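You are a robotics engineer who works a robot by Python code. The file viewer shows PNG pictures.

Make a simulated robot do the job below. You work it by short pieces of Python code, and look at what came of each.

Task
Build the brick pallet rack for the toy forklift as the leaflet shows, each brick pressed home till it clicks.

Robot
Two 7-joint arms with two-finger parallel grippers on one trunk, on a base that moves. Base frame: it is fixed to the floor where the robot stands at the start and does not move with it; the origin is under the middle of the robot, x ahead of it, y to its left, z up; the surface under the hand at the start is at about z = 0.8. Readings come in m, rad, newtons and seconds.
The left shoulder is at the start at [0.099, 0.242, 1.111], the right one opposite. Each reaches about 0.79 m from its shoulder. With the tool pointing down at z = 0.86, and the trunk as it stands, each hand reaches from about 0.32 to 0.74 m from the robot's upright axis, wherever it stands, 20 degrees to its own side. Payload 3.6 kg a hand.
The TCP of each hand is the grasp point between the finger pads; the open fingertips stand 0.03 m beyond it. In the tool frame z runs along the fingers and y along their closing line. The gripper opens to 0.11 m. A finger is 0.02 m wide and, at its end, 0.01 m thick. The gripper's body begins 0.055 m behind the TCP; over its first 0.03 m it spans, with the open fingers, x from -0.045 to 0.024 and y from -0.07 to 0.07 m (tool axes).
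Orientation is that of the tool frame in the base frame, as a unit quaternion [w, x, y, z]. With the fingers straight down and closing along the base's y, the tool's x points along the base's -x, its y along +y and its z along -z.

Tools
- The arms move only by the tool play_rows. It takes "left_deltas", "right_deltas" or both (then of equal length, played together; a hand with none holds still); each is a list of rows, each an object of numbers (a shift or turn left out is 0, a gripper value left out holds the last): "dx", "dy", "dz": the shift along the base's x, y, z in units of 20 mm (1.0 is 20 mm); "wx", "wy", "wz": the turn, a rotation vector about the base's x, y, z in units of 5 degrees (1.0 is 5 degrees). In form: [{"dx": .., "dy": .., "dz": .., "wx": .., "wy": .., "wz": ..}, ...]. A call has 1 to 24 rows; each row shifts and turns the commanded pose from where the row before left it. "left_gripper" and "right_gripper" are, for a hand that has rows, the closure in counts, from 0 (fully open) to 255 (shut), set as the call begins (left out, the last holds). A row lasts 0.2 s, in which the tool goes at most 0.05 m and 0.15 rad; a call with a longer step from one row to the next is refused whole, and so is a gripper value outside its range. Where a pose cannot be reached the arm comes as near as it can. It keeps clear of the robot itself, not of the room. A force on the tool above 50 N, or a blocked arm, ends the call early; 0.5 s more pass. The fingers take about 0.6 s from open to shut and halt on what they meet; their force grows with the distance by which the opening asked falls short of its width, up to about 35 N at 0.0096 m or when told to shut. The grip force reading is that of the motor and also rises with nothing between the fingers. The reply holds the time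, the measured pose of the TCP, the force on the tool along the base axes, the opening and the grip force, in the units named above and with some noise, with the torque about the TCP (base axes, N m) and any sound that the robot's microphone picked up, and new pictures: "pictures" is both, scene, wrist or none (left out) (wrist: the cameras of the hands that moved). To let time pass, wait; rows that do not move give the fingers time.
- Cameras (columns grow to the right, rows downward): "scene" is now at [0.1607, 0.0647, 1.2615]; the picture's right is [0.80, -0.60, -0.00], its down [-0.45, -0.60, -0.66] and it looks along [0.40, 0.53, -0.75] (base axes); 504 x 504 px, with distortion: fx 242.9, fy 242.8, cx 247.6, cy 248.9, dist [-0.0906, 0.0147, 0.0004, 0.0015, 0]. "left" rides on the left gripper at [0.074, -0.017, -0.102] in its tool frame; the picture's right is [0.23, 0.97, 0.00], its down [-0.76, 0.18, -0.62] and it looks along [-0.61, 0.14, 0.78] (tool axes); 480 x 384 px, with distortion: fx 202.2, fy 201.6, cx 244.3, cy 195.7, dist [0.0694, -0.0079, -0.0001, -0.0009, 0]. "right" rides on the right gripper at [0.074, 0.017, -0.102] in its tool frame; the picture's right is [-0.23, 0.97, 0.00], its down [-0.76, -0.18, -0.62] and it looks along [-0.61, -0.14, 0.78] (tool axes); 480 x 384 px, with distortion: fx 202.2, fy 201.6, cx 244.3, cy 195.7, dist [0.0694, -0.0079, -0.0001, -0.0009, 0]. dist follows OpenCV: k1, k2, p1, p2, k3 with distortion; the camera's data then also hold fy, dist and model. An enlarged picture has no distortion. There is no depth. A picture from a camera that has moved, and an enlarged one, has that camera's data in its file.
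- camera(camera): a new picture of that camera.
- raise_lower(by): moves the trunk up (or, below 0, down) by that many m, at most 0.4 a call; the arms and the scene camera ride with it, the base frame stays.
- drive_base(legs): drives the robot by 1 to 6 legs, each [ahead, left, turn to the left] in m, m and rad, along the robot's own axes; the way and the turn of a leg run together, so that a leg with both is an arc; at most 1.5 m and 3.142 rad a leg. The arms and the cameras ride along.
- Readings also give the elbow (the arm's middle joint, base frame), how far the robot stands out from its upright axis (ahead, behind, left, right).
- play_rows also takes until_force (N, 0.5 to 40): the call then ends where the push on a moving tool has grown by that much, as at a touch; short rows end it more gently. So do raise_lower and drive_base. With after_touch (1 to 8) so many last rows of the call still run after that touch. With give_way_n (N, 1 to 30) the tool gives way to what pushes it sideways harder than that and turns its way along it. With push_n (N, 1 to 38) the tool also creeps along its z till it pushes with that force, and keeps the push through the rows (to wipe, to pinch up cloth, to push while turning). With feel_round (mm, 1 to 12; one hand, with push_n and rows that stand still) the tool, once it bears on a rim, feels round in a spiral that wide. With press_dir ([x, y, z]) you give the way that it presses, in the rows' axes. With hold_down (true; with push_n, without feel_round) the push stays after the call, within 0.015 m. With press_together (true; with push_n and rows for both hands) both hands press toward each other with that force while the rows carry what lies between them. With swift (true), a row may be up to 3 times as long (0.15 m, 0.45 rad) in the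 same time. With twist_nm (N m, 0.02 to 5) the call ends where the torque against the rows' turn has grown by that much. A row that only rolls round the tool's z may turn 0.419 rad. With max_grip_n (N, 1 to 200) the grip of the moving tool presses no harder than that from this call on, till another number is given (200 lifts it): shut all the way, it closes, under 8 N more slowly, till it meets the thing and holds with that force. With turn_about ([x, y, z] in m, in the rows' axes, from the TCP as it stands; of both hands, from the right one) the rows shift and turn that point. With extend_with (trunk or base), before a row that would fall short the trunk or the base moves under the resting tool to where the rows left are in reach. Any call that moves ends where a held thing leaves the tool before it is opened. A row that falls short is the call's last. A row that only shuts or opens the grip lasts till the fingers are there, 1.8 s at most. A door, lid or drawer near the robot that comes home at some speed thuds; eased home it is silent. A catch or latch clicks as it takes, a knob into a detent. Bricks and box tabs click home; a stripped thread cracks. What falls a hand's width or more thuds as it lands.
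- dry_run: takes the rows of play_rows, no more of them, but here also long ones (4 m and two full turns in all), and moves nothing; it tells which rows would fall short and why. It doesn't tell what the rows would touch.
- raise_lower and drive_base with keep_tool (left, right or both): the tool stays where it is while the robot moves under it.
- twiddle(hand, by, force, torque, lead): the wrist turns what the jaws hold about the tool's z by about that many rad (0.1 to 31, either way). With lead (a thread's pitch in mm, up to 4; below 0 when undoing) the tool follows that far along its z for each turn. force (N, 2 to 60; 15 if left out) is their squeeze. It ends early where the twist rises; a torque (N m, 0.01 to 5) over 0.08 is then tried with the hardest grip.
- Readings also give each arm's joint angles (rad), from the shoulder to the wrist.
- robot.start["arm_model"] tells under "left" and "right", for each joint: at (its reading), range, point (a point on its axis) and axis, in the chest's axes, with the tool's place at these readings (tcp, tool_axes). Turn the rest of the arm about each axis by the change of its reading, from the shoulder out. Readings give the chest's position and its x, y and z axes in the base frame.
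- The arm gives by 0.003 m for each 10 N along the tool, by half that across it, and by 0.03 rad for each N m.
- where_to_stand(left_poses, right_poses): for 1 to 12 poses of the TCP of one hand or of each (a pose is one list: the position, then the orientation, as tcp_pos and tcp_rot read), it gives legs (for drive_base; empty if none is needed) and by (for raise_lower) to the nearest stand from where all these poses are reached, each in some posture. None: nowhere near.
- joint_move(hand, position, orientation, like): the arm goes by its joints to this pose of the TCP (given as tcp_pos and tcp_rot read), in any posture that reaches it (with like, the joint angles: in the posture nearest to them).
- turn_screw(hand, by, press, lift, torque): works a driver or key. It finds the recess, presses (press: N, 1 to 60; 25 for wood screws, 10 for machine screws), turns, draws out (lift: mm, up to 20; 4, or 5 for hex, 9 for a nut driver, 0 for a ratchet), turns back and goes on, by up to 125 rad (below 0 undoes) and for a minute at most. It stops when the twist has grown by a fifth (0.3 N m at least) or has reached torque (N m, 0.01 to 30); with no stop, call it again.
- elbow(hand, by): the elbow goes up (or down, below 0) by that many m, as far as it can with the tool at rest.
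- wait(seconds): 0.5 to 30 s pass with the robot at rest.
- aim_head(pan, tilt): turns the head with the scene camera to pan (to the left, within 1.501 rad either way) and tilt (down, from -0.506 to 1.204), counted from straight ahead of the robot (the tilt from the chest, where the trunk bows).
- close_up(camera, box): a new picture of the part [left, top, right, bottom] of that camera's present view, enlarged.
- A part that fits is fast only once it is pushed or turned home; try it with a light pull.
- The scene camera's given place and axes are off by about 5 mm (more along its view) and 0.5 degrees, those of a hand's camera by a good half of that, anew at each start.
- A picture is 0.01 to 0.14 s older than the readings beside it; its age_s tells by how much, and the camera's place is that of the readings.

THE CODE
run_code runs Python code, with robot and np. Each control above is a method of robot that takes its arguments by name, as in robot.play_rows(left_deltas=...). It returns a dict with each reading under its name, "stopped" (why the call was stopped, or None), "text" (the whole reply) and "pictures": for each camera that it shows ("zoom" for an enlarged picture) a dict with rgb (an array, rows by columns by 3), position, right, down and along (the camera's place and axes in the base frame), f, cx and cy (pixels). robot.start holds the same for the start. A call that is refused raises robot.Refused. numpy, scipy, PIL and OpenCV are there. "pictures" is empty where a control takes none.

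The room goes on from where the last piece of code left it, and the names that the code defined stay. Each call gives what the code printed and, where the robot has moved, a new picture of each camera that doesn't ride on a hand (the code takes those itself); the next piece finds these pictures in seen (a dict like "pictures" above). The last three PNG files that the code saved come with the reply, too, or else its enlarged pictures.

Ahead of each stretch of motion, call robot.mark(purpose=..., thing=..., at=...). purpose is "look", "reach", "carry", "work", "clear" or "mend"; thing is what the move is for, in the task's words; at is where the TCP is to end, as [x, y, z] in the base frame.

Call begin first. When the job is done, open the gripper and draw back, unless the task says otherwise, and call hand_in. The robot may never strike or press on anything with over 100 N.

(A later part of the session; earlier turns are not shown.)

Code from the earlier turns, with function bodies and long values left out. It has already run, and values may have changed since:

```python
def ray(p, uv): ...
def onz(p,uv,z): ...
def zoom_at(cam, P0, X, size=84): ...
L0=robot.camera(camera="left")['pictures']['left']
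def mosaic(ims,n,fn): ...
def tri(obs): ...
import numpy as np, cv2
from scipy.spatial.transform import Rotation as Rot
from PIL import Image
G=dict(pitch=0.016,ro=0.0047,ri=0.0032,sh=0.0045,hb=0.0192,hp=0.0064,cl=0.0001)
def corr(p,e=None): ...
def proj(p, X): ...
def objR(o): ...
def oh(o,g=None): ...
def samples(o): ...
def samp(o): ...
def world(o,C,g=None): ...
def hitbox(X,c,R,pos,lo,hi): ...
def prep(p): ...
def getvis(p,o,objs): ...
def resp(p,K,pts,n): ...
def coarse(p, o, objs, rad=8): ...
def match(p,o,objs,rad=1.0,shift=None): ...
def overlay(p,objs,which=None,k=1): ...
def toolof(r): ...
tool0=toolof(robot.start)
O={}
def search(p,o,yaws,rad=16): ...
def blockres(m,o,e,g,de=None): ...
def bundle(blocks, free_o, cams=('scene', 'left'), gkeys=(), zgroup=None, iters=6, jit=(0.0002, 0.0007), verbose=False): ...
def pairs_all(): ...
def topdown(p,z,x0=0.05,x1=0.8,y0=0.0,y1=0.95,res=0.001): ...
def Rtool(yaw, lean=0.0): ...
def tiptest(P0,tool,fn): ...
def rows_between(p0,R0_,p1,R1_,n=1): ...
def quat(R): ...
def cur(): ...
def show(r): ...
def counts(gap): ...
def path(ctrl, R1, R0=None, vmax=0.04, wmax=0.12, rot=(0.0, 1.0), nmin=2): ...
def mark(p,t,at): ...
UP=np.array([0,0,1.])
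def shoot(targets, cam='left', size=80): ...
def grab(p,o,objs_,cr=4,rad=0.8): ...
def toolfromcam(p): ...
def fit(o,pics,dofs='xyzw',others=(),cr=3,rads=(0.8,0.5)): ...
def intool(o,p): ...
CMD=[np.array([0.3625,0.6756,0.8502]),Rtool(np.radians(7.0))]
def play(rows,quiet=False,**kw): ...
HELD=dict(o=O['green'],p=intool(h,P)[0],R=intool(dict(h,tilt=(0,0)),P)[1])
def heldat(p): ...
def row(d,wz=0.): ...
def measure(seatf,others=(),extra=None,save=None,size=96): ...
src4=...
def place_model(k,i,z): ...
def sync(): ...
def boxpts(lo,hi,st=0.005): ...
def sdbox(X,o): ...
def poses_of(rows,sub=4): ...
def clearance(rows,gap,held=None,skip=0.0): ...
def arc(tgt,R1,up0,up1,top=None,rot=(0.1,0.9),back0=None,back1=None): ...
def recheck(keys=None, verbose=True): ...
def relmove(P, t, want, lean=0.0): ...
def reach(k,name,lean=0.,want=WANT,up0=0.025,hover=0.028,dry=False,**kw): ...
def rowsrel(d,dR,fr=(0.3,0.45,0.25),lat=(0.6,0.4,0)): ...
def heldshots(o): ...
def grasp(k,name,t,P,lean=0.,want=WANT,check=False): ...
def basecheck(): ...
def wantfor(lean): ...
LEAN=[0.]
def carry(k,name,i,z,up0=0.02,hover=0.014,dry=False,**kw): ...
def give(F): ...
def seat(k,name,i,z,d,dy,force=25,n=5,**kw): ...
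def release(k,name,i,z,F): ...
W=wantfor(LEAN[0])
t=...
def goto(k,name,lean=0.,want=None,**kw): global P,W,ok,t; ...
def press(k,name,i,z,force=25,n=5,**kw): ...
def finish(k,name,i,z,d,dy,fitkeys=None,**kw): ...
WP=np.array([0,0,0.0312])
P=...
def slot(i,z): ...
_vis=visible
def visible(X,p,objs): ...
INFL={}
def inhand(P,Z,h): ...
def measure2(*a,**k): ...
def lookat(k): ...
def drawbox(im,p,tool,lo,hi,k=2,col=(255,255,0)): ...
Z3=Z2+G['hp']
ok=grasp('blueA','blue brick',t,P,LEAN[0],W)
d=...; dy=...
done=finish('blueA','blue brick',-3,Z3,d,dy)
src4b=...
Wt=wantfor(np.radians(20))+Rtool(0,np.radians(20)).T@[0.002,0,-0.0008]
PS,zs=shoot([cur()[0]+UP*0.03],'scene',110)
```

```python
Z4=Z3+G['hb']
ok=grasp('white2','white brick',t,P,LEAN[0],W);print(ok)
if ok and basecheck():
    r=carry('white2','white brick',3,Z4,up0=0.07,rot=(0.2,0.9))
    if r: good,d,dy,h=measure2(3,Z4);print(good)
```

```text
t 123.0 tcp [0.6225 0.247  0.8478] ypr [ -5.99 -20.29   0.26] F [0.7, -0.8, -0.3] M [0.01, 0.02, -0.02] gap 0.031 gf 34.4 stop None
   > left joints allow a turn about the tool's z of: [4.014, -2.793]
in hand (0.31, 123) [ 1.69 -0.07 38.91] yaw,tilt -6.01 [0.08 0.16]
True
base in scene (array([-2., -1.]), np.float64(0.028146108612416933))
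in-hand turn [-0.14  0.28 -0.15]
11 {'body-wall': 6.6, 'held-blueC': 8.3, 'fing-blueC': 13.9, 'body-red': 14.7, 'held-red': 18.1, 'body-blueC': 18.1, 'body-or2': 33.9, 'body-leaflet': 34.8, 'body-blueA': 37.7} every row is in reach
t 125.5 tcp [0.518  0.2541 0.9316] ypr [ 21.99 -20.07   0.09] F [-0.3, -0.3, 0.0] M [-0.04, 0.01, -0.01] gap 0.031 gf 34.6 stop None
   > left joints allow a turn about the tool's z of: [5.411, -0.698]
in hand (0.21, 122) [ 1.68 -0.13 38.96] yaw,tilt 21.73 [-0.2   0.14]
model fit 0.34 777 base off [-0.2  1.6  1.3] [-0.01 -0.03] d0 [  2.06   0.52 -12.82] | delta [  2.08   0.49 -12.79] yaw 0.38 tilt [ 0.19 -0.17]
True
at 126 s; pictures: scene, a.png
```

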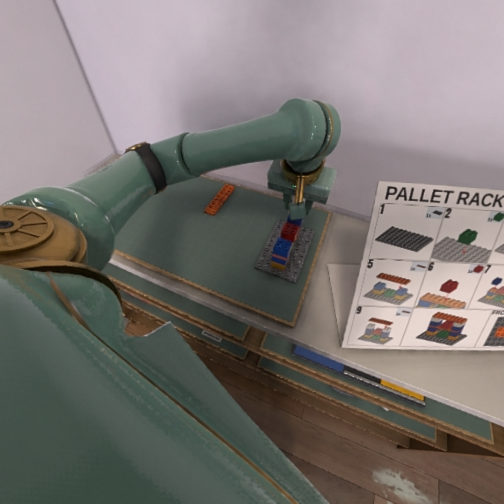

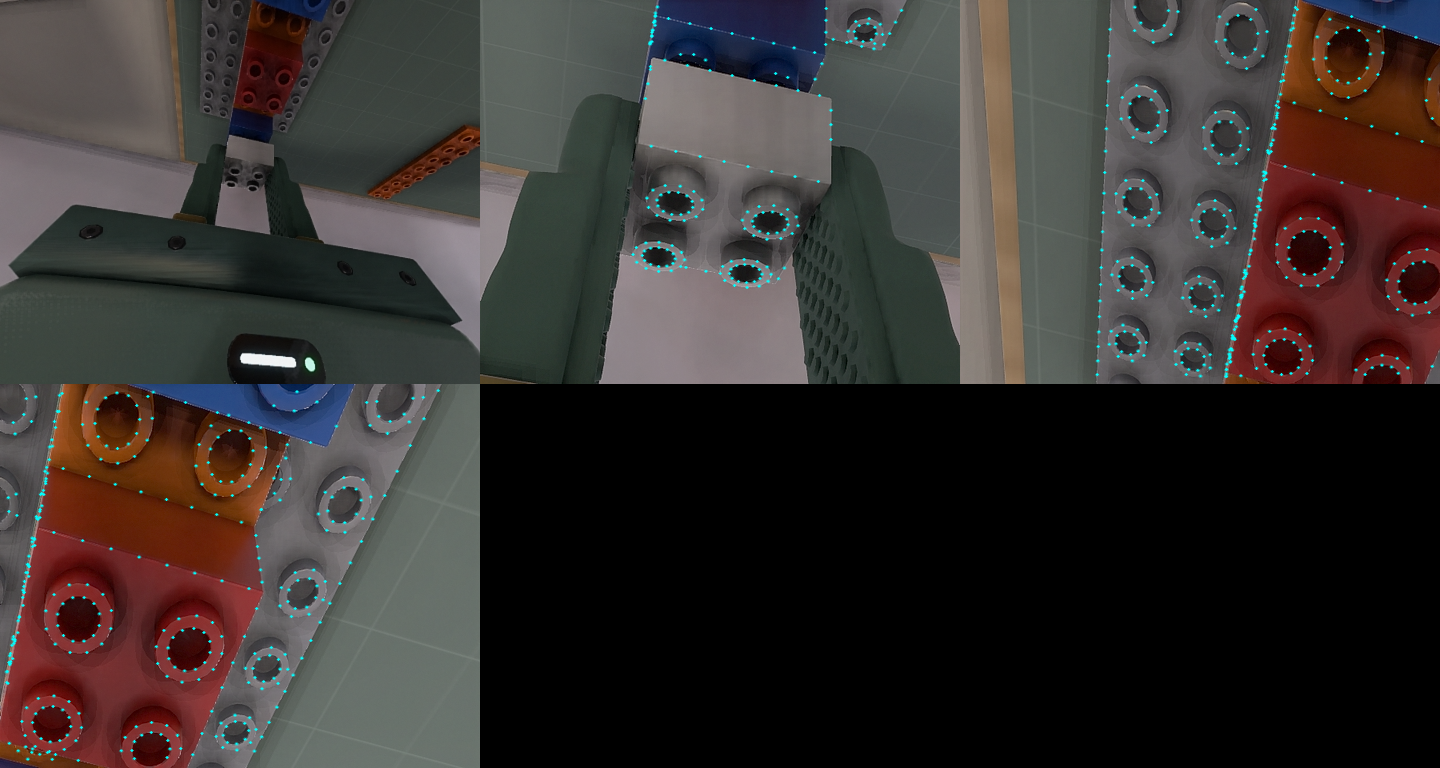

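```python
if finish('white2','white brick',3,Z4,d,dy): goto('white1','white brick',0,up0=0.04)
```

```text
t 126.3 tcp [0.5207 0.2532 0.9233] ypr [ 22.46 -19.99   0.14] F [-0.1, 0.6, -0.3] M [0.01, -0.02, -0.02] gap 0.031 gf 35.2 stop None
   > left joints allow a turn about the tool's z of: [5.411, -0.698]
in hand (0.26, 125) [ 1.79 -0.13 38.8 ] yaw,tilt 22.43 [-0.09  0.41]
model fit 0.37 688 base off [-0.7 -1.1 -1.3] [0.  0.1] d0 [-0.16 -0.83 -5.69] | delta [-0.16 -0.9  -5.64] yaw -0.28 tilt [ 0.1  -0.32]
t 126.9 tcp [0.5199 0.2528 0.9222] ypr [ 22.08 -19.98   0.21] F [0.3, 1.7, 1.2] M [0.01, -0.05, 0.05] gap 0.031 gf 34.9 stop None
   > left joints allow a turn about the tool's z of: [5.411, -0.873]
in hand (0.23, 121) [ 1.69 -0.17 38.96] yaw,tilt 21.71 [-0.23  0.26]
model fit 0.39 691 base off [ 1.3  1.4 -0.1] [0.08 0.01] d0 [-0.19  0.23 -3.66] | delta [-0.15  0.1  -3.62] yaw 0.46 tilt [ 0.31 -0.25]
t 128.1 tcp [0.5196 0.2529 0.917 ] ypr [ 22.   -20.45   0.13] F [-2.5, -0.2, 24.2] M [0.14, 0.12, 0.09] gap 0.031 gf 34.7 stop None
   > left joints allow a turn about the tool's z of: [5.411, -0.873]
   > heard: click
in hand (0.2, 120) [ 1.66 -0.1  38.99] yaw,tilt 21.95 [-0.07 -0.2 ]
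model fit 0.33 665 base off [-0.1 -0.3 -0.4] [0.05 0.02] d0 [-0.22  0.09 -0.05] | delta [-0.22 -0.    0.04] yaw 0.23 tilt [0.13 0.22]
clicked True True
eased [-2.3, 0.3, 8.5]
t 130.3 tcp [0.5196 0.2527 0.9172] ypr [ 22.   -20.34   0.16] F [-0.9, -0.5, -1.0] M [0.0, 0.02, 0.0] gap 0.0527 gf 0.1 stop None
   > left joints allow a turn about the tool's z of: [5.411, -0.873]
18 {'fing-white2': 6.8, 'fing-blueC': 9.8, 'fing-white1': 10.0, 'body-leaflet': 34.3} every row is in reach
t 134.4 tcp [0.2782 0.6479 0.8742] ypr [47.9   0.06  0.15] F [0.1, 0.2, 0.0] M [-0.02, 0.02, 0.02] gap 0.0527 gf 0.2 stop None
   > left joints allow a turn about the tool's z of: [4.189, -2.618]
white1 score 0.0286 (0.3, 155) off [-0.1  0.3 -0.1] -0.11 intool [ 0.   0.8 64.1]
True [-0.00081352  0.00063218 -0.02630739]
at 134 s; pictures: scene, b.png, a.png
```

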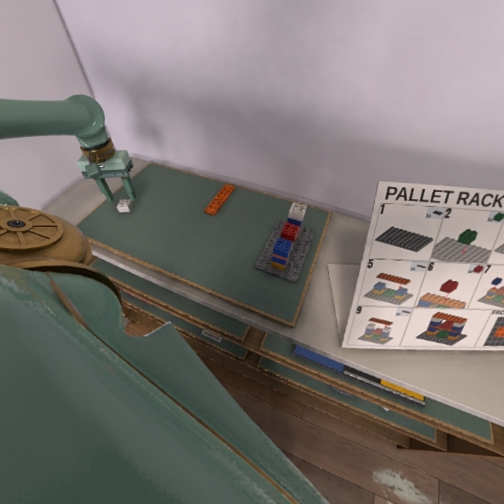

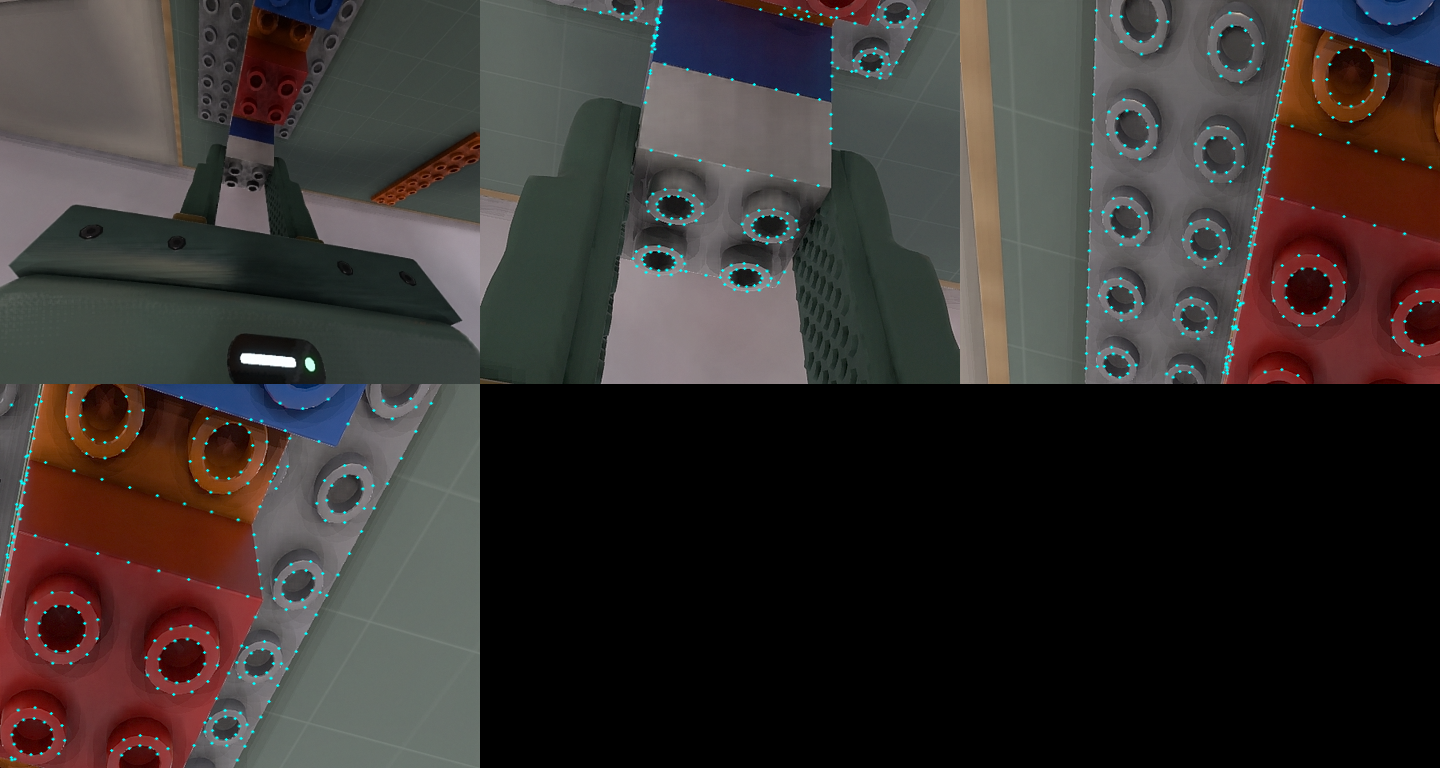

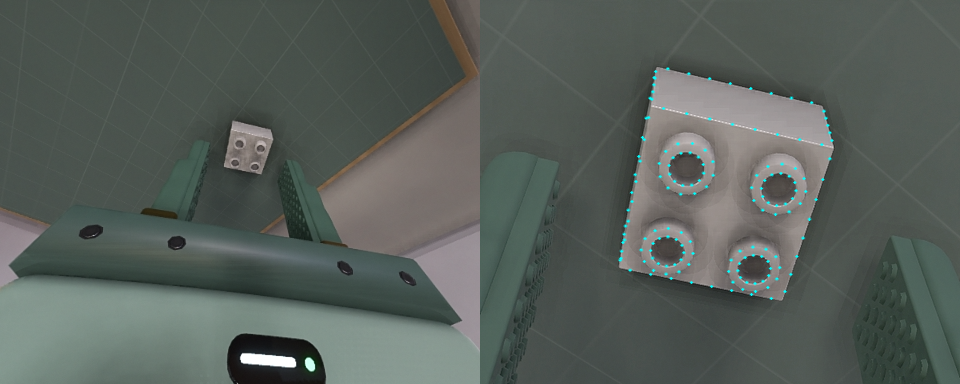

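```python
ok=grasp('white1','white brick',t,P,LEAN[0],W);print(ok)
if ok and basecheck():
    r=carry('white1','white brick',-3,Z4,up0=0.035)
    if r: good,d,dy,h=measure2(-3,Z4);print(good)
```

```text
t 136.3 tcp [0.278  0.6481 0.848 ] ypr [48.41  0.31  0.14] F [-1.5, -0.8, 1.2] M [-0.02, 0.0, 0.0] gap 0.0304 gf 34.5 stop None
   > left joints allow a turn about the tool's z of: [4.014, -2.793]
in hand (0.26, 129) [-0.14 -0.09 37.75] yaw,tilt 48.01 [ 0.08 -0.16]
True
base in scene (array([-1.,  0.]), np.float64(0.028171105551914155))
in-hand turn [-0.18 -0.42 -0.45]
18 {'held-blueA': 8.2, 'fing-blueA': 16.1, 'held-red': 18.0, 'body-leaflet': 35.0} every row is in reach
t 140.4 tcp [0.4449 0.2208 0.9302] ypr [2.237e+01 1.100e-01 2.000e-02] F [-0.8, 1.0, -0.7] M [-0.03, 0.01, -0.01] gap 0.0304 gf 35.0 stop None
   > left joints allow a turn about the tool's z of: [5.76, -0.698]
in hand (0.29, 130) [ 2.000e-02 -1.600e-01  3.767e+01] yaw,tilt 22.05 [-0.43 -0.  ]
model fit 0.26 999 base off [ 0.1 -0.9  0.4] [-0.06  0.28] d0 [ -1.39  -0.21 -12.22] | delta [ -1.21  -0.07 -12.14] yaw 0.06 tilt [0.37 0.29]
True
at 140 s; pictures: scene, a.png
```

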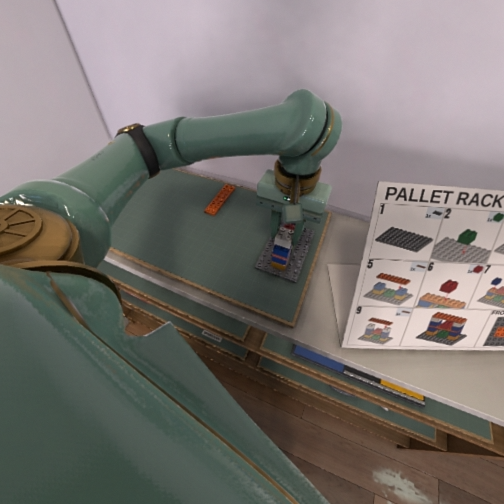

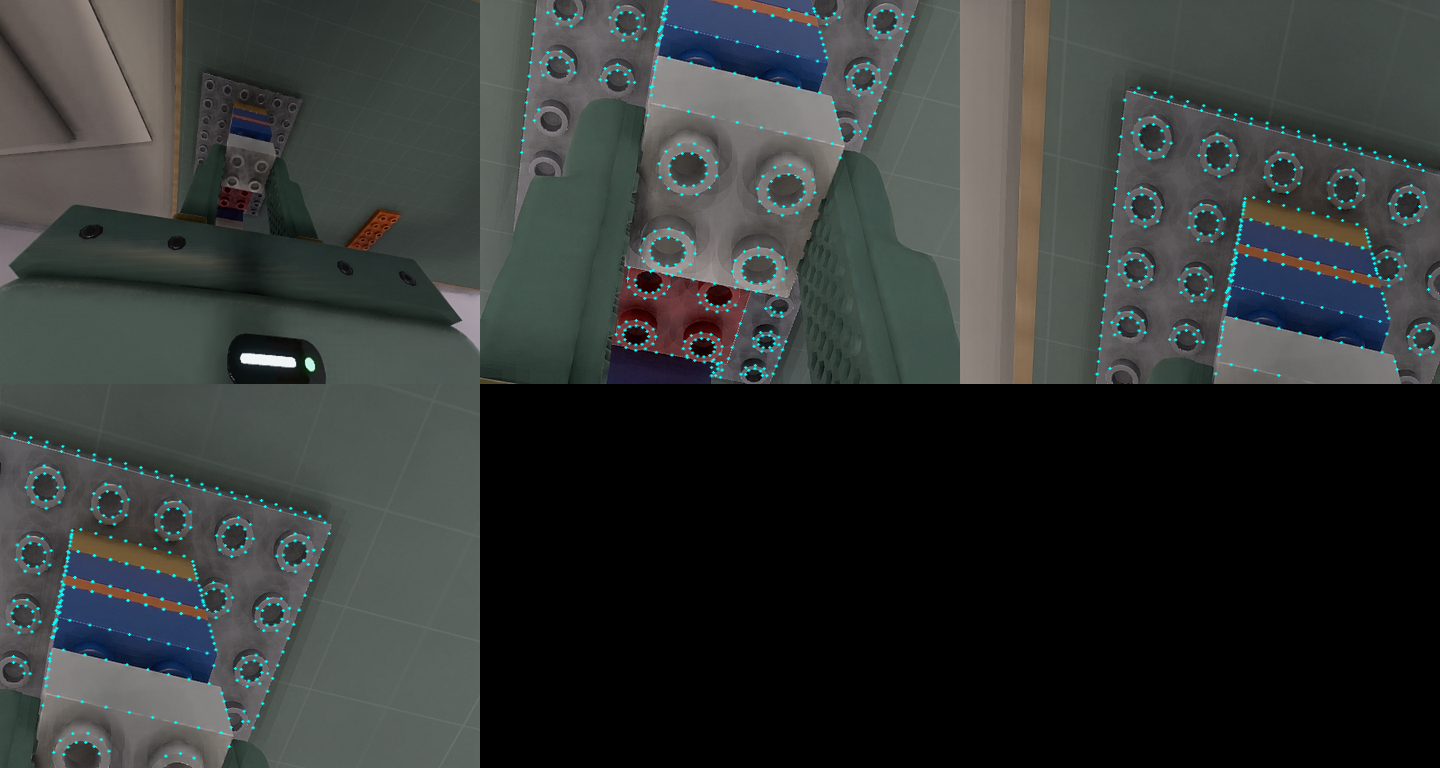

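```python
if finish('white1','white brick',-3,Z4,d,dy): goto('or1','orange plate',0,want=WP,up0=0.036)
```

```text
t 141.1 tcp [0.4416 0.221  0.9236] ypr [2.237e+01 1.100e-01 2.000e-02] F [0.0, -0.5, -0.7] M [-0.01, -0.01, -0.01] gap 0.0304 gf 34.4 stop None
   > left joints allow a turn about the tool's z of: [5.76, -0.698]
in hand (0.26, 129) [ 1.000e-02 -1.200e-01  3.767e+01] yaw,tilt 22.1 [-0.14 -0.07]
model fit 0.27 955 base off [-0.7 -0.1  1. ] [0.07 0.22] d0 [ 0.08 -0.14 -5.57] | delta [ 0.26 -0.12 -5.54] yaw -0.02 tilt [0.2  0.29]
t 141.8 tcp [0.4414 0.2196 0.921 ] ypr [22.37  0.09  0.13] F [-0.9, 1.2, 1.8] M [0.04, 0.06, -0.02] gap 0.0304 gf 34.6 stop None
   > left joints allow a turn about the tool's z of: [5.76, -0.698]
in hand (0.3, 139) [ 0.13 -0.17 37.51] yaw,tilt 22.09 [-0.31 -0.08]
model fit 0.25 901 base off [0.  0.6 0.4] [-0.01  0.14] d0 [-0.06  0.01 -3.28] | delta [ 0.05  0.08 -3.36] yaw 0.14 tilt [0.31 0.22]
t 143.0 tcp [0.4417 0.2209 0.9186] ypr [22.37  0.    0.  ] F [-0.2, 0.8, 23.9] M [0.01, 0.26, 0.05] gap 0.0304 gf 34.4 stop None
   > left joints allow a turn about the tool's z of: [5.76, -0.698]
   > heard: click
in hand (0.3, 132) [ 1.000e-02 -1.400e-01  3.768e+01] yaw,tilt 22.07 [-0.28 -0.05]
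model fit 0.25 910 base off [-0.6 -1.5  0.6] [0.05 0.19] d0 [-0.25  0.    0.17] | delta [-0.12  0.01  0.28] yaw 0.13 tilt [0.33 0.24]
clicked True True
eased [-0.4, -0.8, 3.3]
t 144.5 tcp [0.4425 0.2222 0.9155] ypr [22.37  0.22  0.04] F [0.8, -0.7, 0.6] M [-0.01, -0.01, 0.01] gap 0.0523 gf 0.0 stop None
   > left joints allow a turn about the tool's z of: [5.76, -0.698]
15 {'fing-white1': 6.5, 'fing-blueA': 8.6, 'fing-or1': 10.0, 'body-leaflet': 35.1} every row is in reach
t 147.8 tcp [0.489  0.4852 0.8707] ypr [22.26  0.13 -0.09] F [0.0, 0.4, 0.0] M [0.0, 0.01, 0.01] gap 0.0523 gf 0.1 stop None
   > left joints allow a turn about the tool's z of: [4.712, -1.745]
or1 score 0.0299 (0.24, 791) off [ 0.4 -0.7  0.1] 0.02 intool [-0.7 -0.3 60.1]
True [ 0.00067748 -0.00016678 -0.02892073]
at 148 s; pictures: scene, b.png, a.png
```

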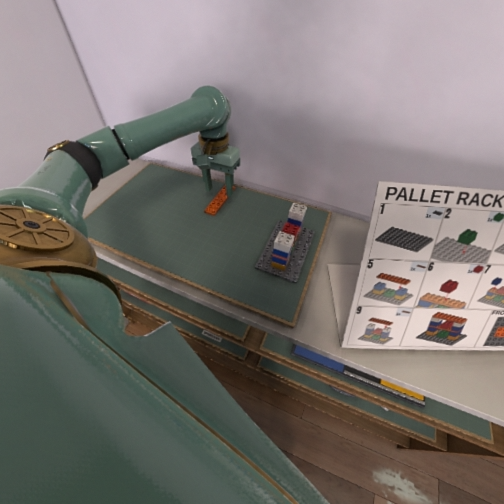

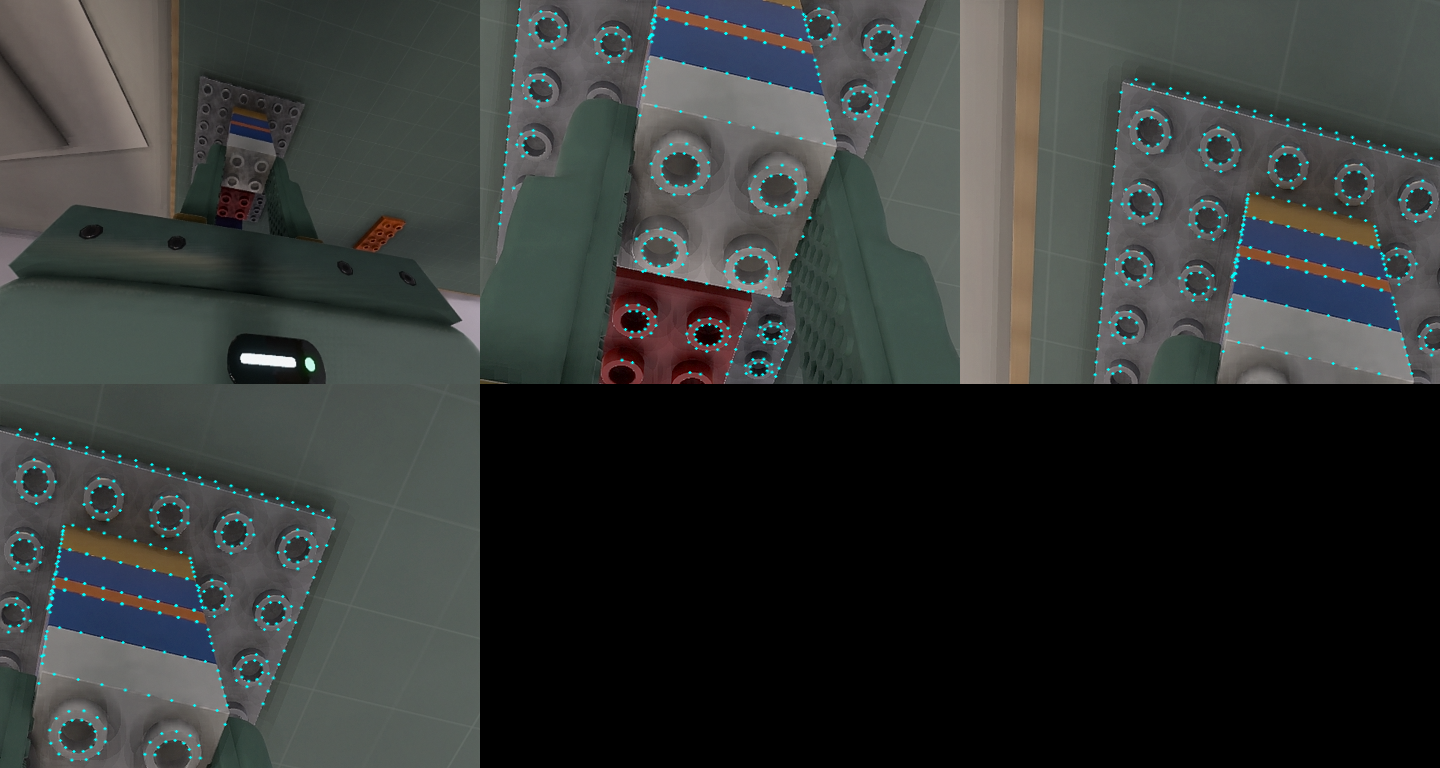

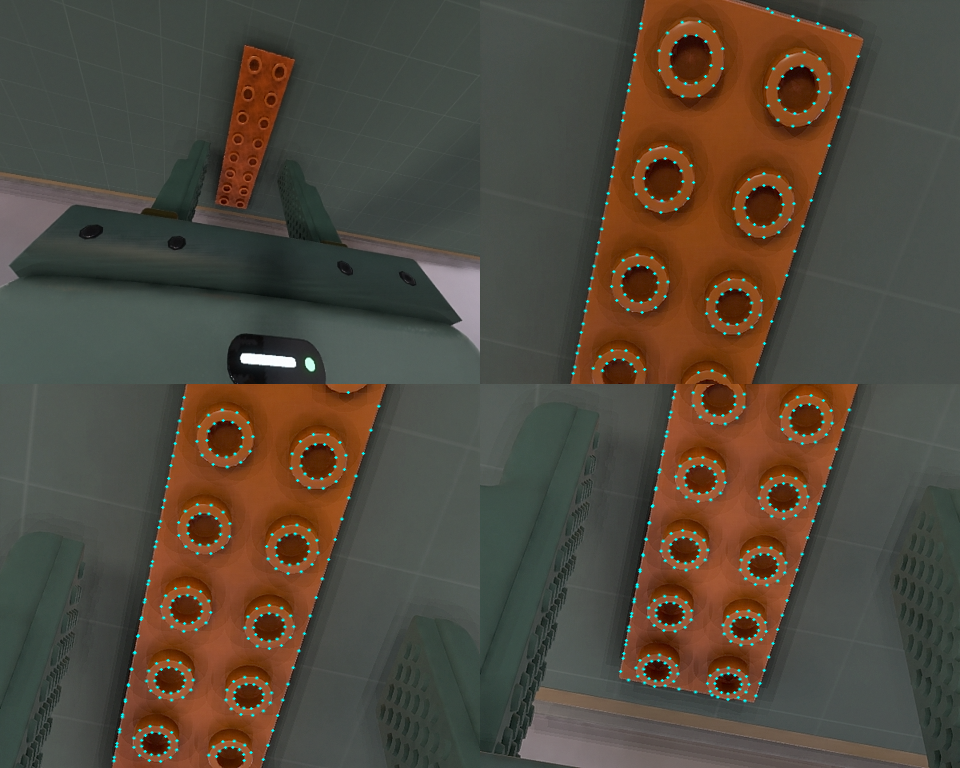

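```python
Z5=Z4+G['hb']
d,R1=relmove(P,t,WP+[0,0,0.0003]);dR=Rot.from_euler('z',t['yaw']-np.arctan2(-toolfromcam(P)[1][0,1],toolfromcam(P)[1][1,1])).as_matrix()
O['or1'].update(pos=np.array([t['pos'][0],t['pos'][1],0.8119]),yaw=t['yaw'])
mark('reach','orange plate',CMD[0]+d);r=play(rowsrel(d,dR,fr=(0.3,0.4,0.22,0.08),lat=(0.6,0.4,0,0)))
HELD.update(o=O['or1'],p=WP.copy(),R=R1.T@objR(dict(t,tilt=(0,0))))
P,Z=shoot(heldshots(O['or1']));f=inhand(P,Z,heldat(P))
if HELD['p'][2]<0.0324 and r['left_contact_force'][2]<4:
    r=play([{}],left_gripper=255)
    P,Z=shoot(heldshots(O['or1']));h=heldat(P);f=inhand(P,Z,h);INFL['h']=None
    if 0.029<r['left_finger_gap']<0.033 and f[0]<0.5 and basecheck():
        r=carry('or1','orange plate',0,Z5,up0=0.04)
        if r: good,d,dy,h=measure2(0,Z5);print(good)
```

```text
t 149.0 tcp [0.4885 0.4848 0.8412] ypr [22.26  0.    0.  ] F [0.7, 0.6, 1.5] M [0.12, -0.03, 0.0] gap 0.0523 gf 0.0 stop None
   > left joints allow a turn about the tool's z of: [4.538, -1.745]
in hand (0.2, 499) [-0.16  0.68 31.83] yaw,tilt 22.17 [-0.02  0.08]
t 149.8 tcp [0.4885 0.4845 0.8412] ypr [22.15  0.    0.  ] F [-2.2, 0.0, 1.4] M [-0.02, 0.0, -0.03] gap 0.0306 gf 34.8 stop None
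   > left joints allow a turn about the tool's z of: [4.538, -1.745]
in hand (0.23, 443) [-0.54 -0.07 31.79] yaw,tilt 22.21 [0.03 0.04]
base in scene (array([-1., -1.]), np.float64(0.028071865287919235))
in-hand turn [-0.02  0.06 -0.04]
12 {'held-white2': 8.3, 'held-white1': 8.4, 'body-leaflet': 34.7} every row is in reach
t 152.5 tcp [0.4851 0.237  0.9474] ypr [22.15  0.    0.  ] F [0.4, -0.5, -0.9] M [-0.03, -0.02, 0.01] gap 0.0306 gf 35.3 stop None
   > left joints allow a turn about the tool's z of: [5.585, -0.873]
in hand (0.21, 478) [-6.800e-01  1.000e-02  3.199e+01] yaw,tilt 22.26 [ 0.3  -0.11]
model fit 0.25 723 base off [-0.2  0.   0.1] [0.15 0.  ] d0 [  1.37   1.11 -15.5 ] | delta [  1.46   0.91 -15.42] yaw -0.1 tilt [-0.14  0.11]
True
at 153 s; pictures: scene, a.png
```

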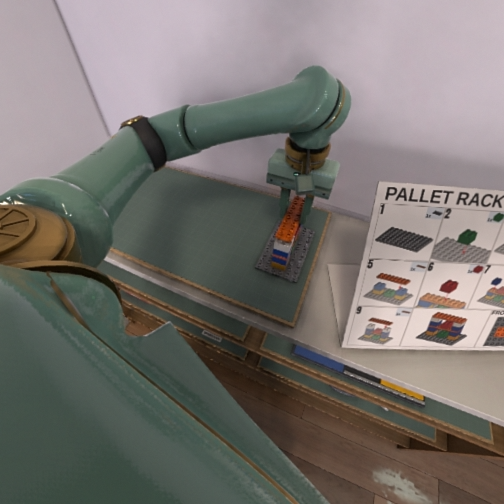

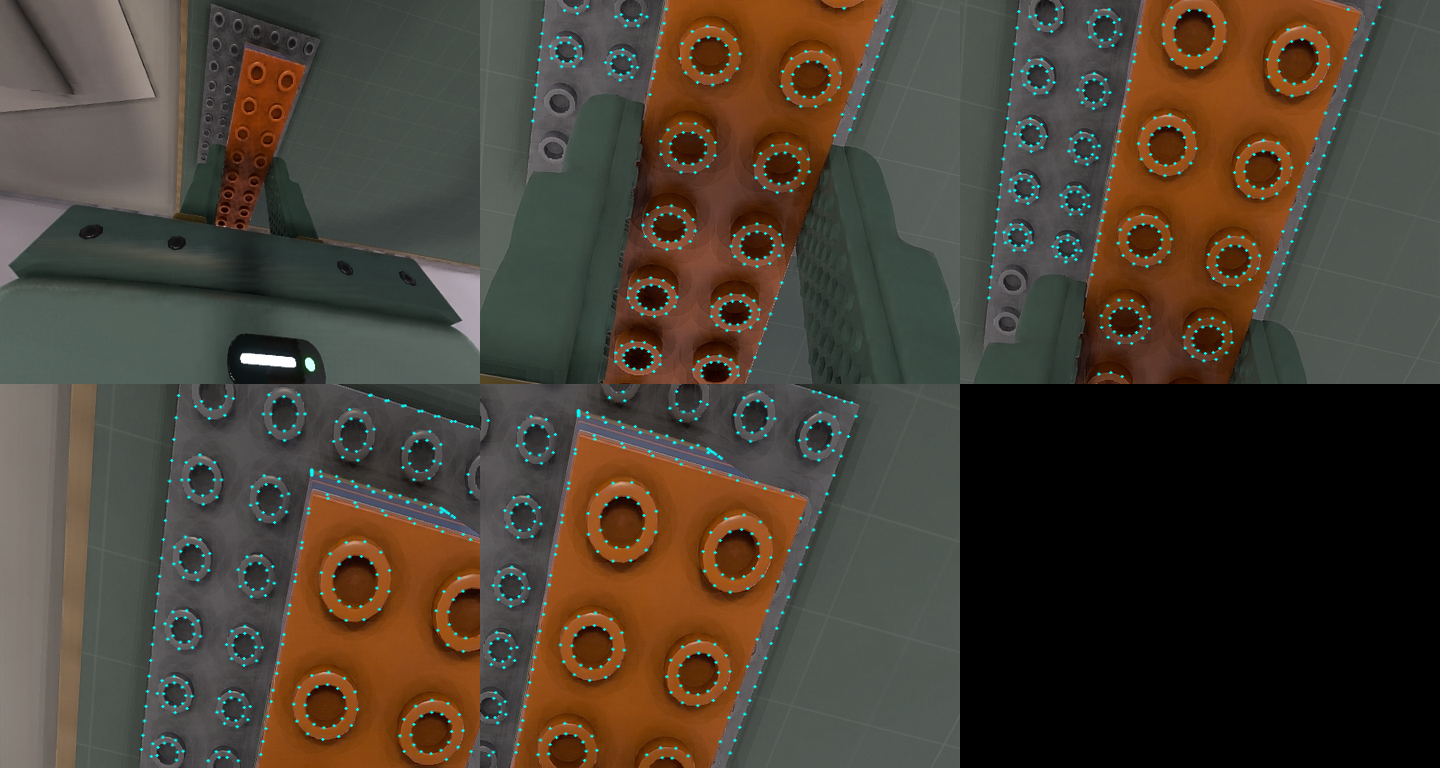

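```python
mark('carry','orange plate',CMD[0]+d+UP*0.003)
r=play(rowsrel(d+UP*0.006,Rot.from_euler('z',dy).as_matrix(),fr=(0.4,0.4,0.2),lat=(0.8,0.2,0)))
good,d,dy,h=measure2(0,Z5)
if good and np.linalg.norm(d[:2])<0.002:
    r=play(rowsrel(d+UP*0.003,Rot.from_euler('z',dy).as_matrix(),fr=(0.2,0.8),lat=(1,0)))
    good,d,dy,h=measure2(0,Z5)
```

```text
t 153.4 tcp [0.4874 0.2392 0.9378] ypr [ 2.237e+01 -2.000e-02  1.100e-01] F [-0.5, 0.1, -0.5] M [0.02, 0.02, 0.01] gap 0.0306 gf 35.7 stop None
   > left joints allow a turn about the tool's z of: [5.585, -0.873]
in hand (0.22, 467) [-6.400e-01 -1.000e-02  3.195e+01] yaw,tilt 22.25 [0.15 0.02]
model fit 0.25 852 base off [ 0.4 -0.8  0.5] [0.17 0.17] d0 [-0.99  0.17 -6.4 ] | delta [-1.08 -0.   -5.52] yaw -0.12 tilt [0.02 0.15]
t 154.0 tcp [0.4867 0.2388 0.9358] ypr [ 2.168e+01 -2.000e-02  1.100e-01] F [0.2, 0.3, 0.7] M [0.02, -0.03, 0.03] gap 0.0306 gf 34.8 stop None
   > left joints allow a turn about the tool's z of: [5.585, -0.873]
in hand (0.22, 473) [-6.500e-01  1.000e-02  3.194e+01] yaw,tilt 21.73 [ 0.27 -0.13]
model fit 0.25 797 base off [ 0.6  0.7 -0.7] [ 0.36 -0.02] d0 [-0.3   0.29 -3.97] | delta [-0.03 -0.16 -4.12] yaw 0.42 tilt [0.09 0.1 ]
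at 154 s; pictures: scene, a.png
```

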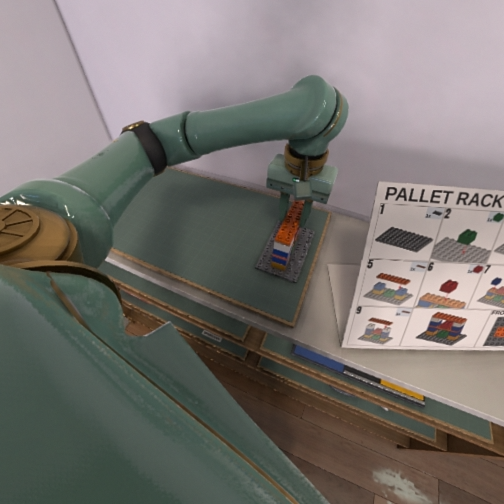

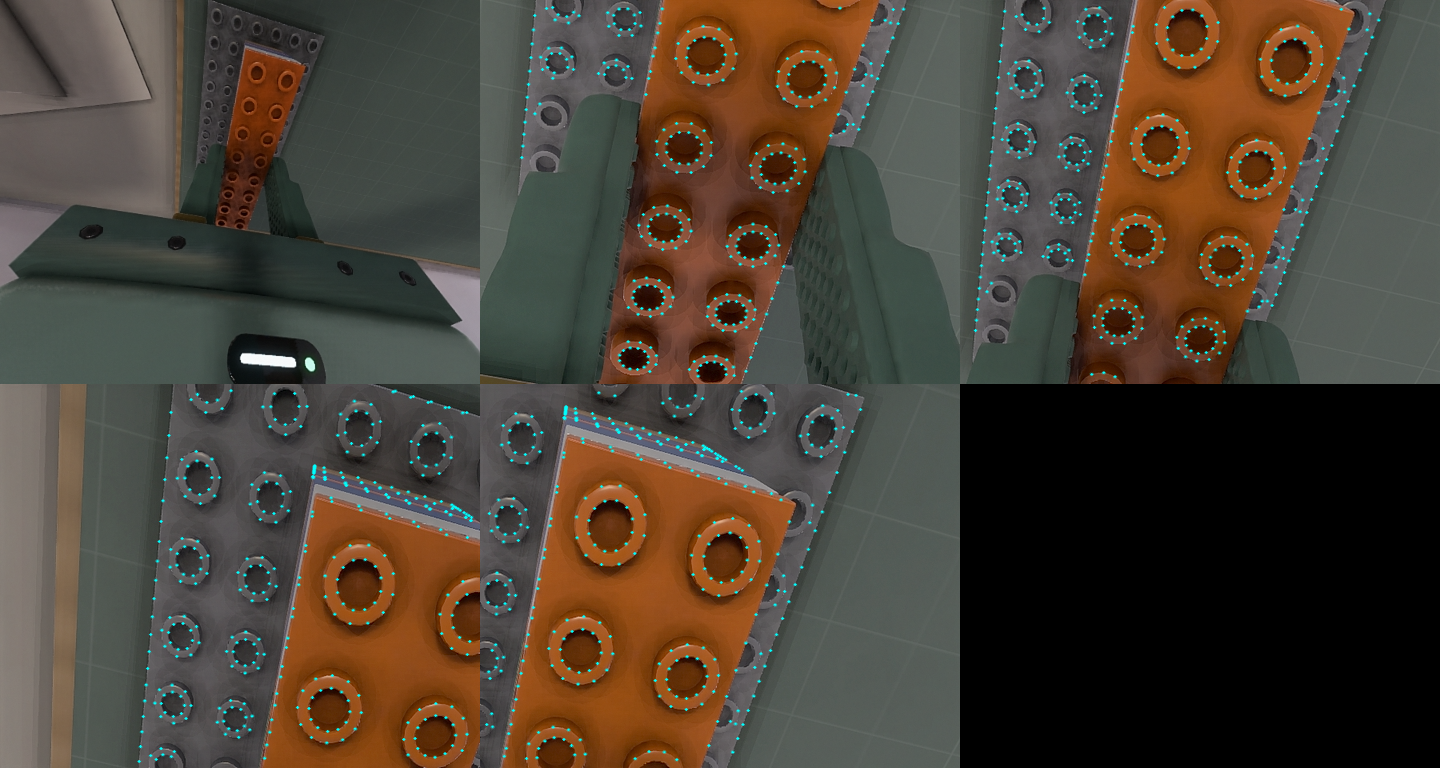

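```python
r=play([row([0,0,0],np.radians(0.22)),row([0,0,-0.001])])
good,d,dy,h=measure2(0,Z5)
```

```text
t 154.6 tcp [0.4865 0.2404 0.9346] ypr [22.01 -0.13  0.09] F [0.3, 1.9, 5.0] M [0.02, 0.05, -0.1] gap 0.0306 gf 35.3 stop None
   > left joints allow a turn about the tool's z of: [5.585, -0.873]
in hand (0.23, 465) [-6.300e-01 -3.000e-02  3.193e+01] yaw,tilt 21.99 [ 0.12 -0.19]
model fit 0.25 822 base off [0.  0.2 0. ] [0.34 0.05] d0 [-0.08  0.06 -3.63] | delta [ 0.07 -0.4  -3.38] yaw -0.0 tilt [0.22 0.25]
at 155 s; pictures: scene, a.png
```

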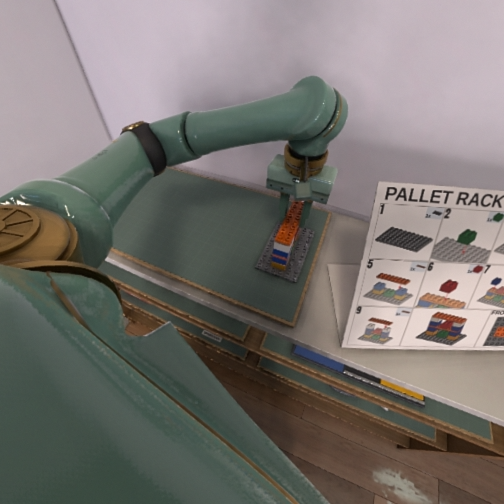

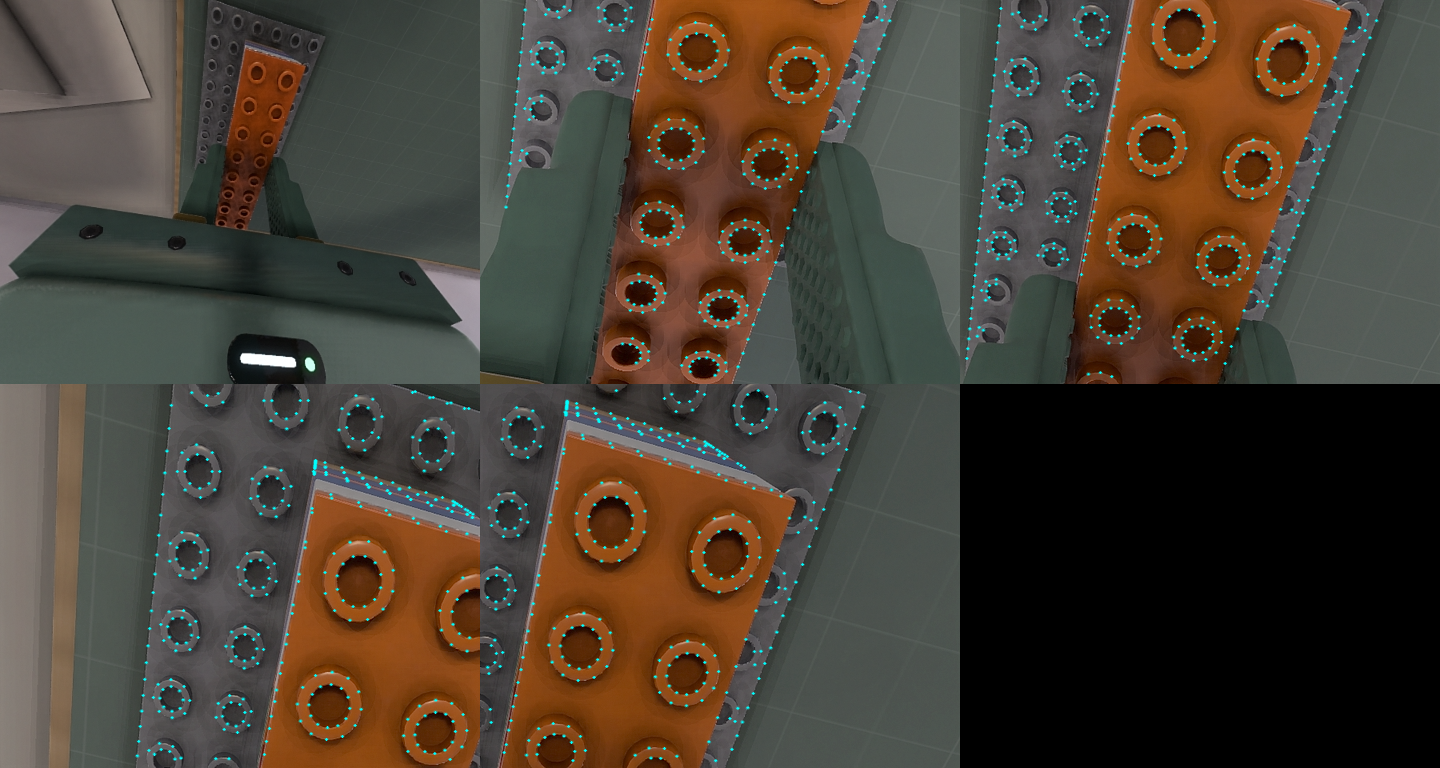

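```python
mark('work','orange plate',cur()[0]-UP*0.0035)
r=play([{}]*7,push_n=36);F=r['left_contact_force'][2]
good,d,dy,h=measure2(0,Z5)
PS,zs=shoot([O['base']['pos']+UP*0.05],'scene',90)
Image.fromarray(cv2.resize(zs[0]['rgb'],None,fx=2,fy=2,interpolation=cv2.INTER_CUBIC)).save('b.png')
```

```text
t 156.2 tcp [0.4862 0.2383 0.9321] ypr [22.15 -0.79 -0.15] F [0.6, 2.4, 37.3] M [0.09, 0.0, -0.13] gap 0.0306 gf 35.2 stop None
   > left joints allow a turn about the tool's z of: [5.585, -0.873]
   > heard: click
in hand (0.23, 484) [-0.61  0.04 31.78] yaw,tilt 22.1 [ 0.2  -0.27]
model fit 0.25 798 base off [-0.7  0.   0.2] [ 0.43 -0.05] d0 [-0.07  0.06  0.17] | delta [ 0.11 -0.53  0.21] yaw 0.02 tilt [0.22 0.22]
at 156 s; pictures: scene, a.png, b.png
```

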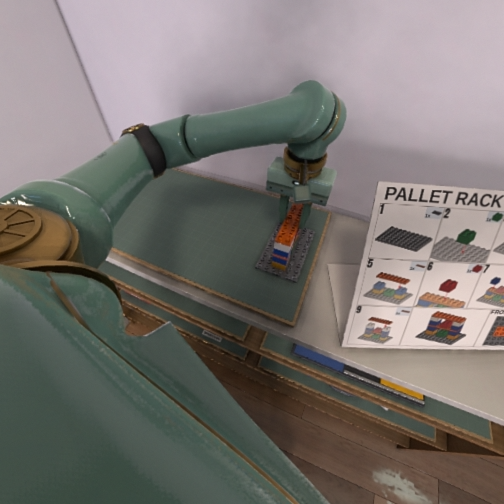

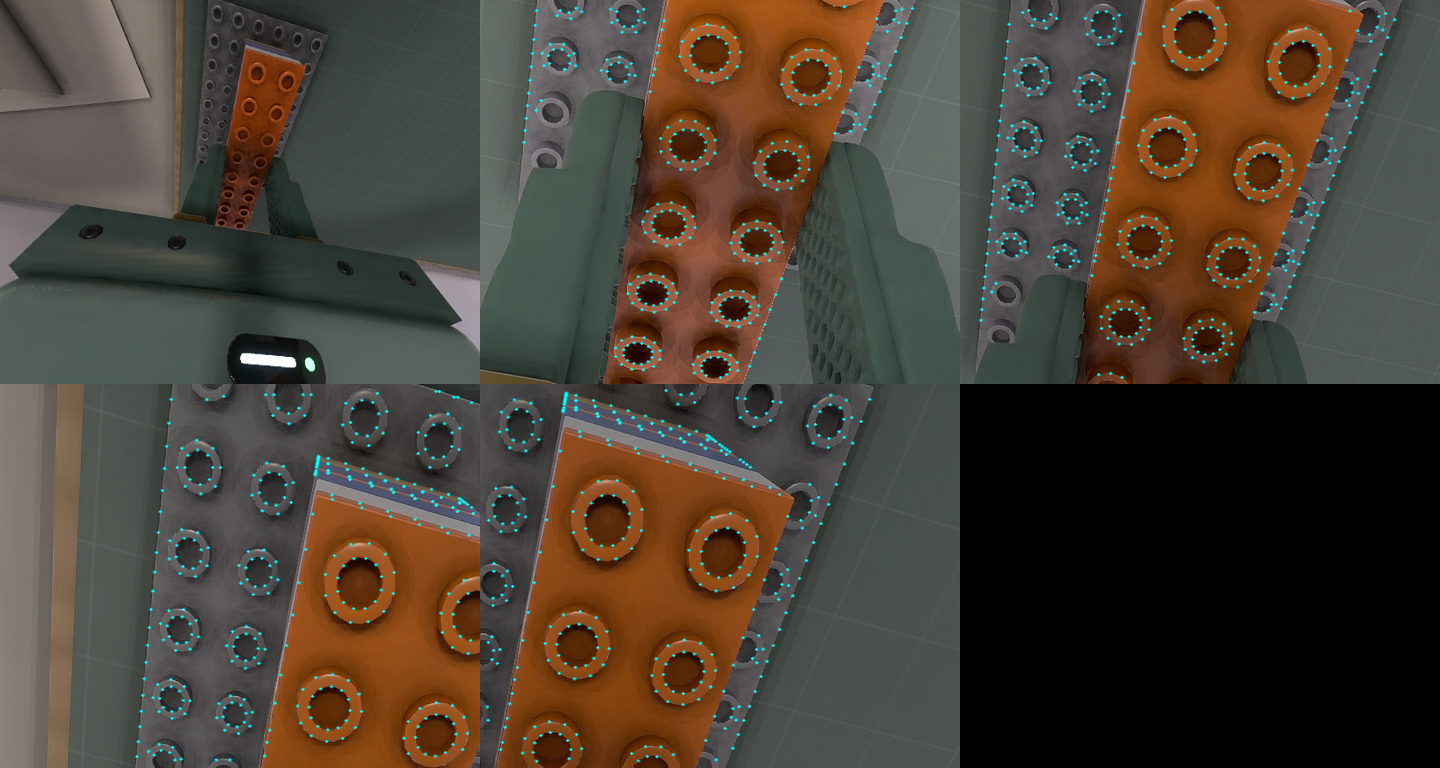

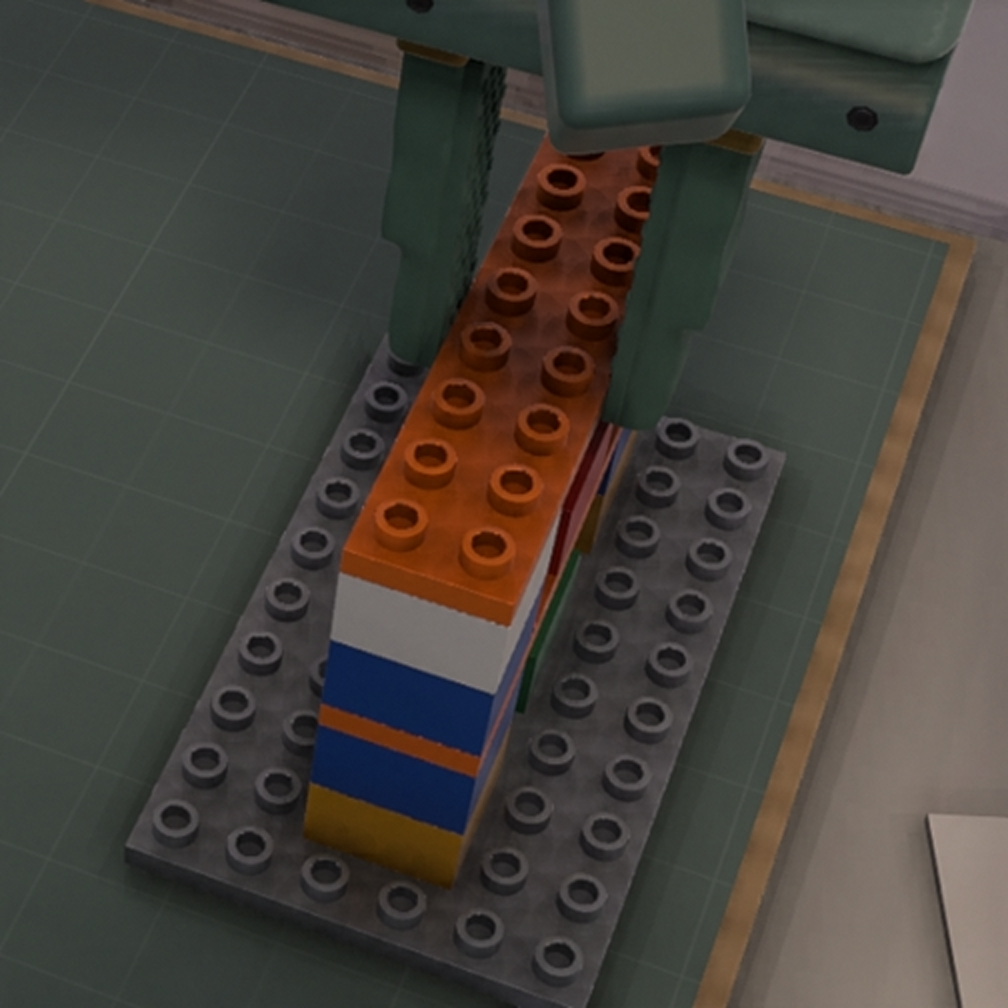

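```python
release('or1','orange plate',0,Z5,F)
s=robot.start['pictures']['left'];Rct=tool0[1].T@np.stack([s['right'],s['down'],s['along']],1);pct=tool0[1].T@(s['position']-tool0[0])
Xs=np.array([slot(i,z)+objR(O['base'])@[0,0.0165,0] for i in np.linspace(-4,4,9) for z in np.linspace(0.008,0.096,6)])
best=[]
for x in(0.38,0.42,0.46):
    for y in(0.38,0.42,0.46):
        for yw in(-20,0,22):
            tp=np.array([x,y,0.99]);tR=Rtool(np.radians(yw));R=tR@Rct
            p=dict(L0,position=tp+tR@pct,right=R[:,0],down=R[:,1],along=R[:,2],tool=(tp,tR,0.11));uv=proj(p,Xs)
            v=_vis(Xs,p,[])&(uv[:,0]>5)&(uv[:,0]<475)&(uv[:,1]>5)&(uv[:,1]<380);best.append((round(v.mean(),2),x,y,yw))
print(sorted(best,reverse=True)[:10])
```

```text
eased [-0.5, 1.5, 3.0]
t 157.7 tcp [0.4855 0.2378 0.9304] ypr [22.37 -0.07 -0.25] F [0.3, -0.3, -0.4] M [-0.01, -0.01, 0.01] gap 0.0524 gf 0.2 stop None
   > left joints allow a turn about the tool's z of: [5.585, -0.873]
[(np.float64(0.89), 0.38, 0.42, 22), (np.float64(0.83), 0.46, 0.42, 0), (np.float64(0.81), 0.42, 0.38, 22), (np.float64(0.78), 0.38, 0.38, 22), (np.float64(0.74), 0.42, 0.42, 22), (np.float64(0.7), 0.46, 0.38, 22), (np.float64(0.69), 0.46, 0.38, 0), (np.float64(0.69), 0.42, 0.46, 0), (np.float64(0.65), 0.42, 0.42, 0), (np.float64(0.63), 0.46, 0.46, 0)]
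at 158 s; pictures: scene
```

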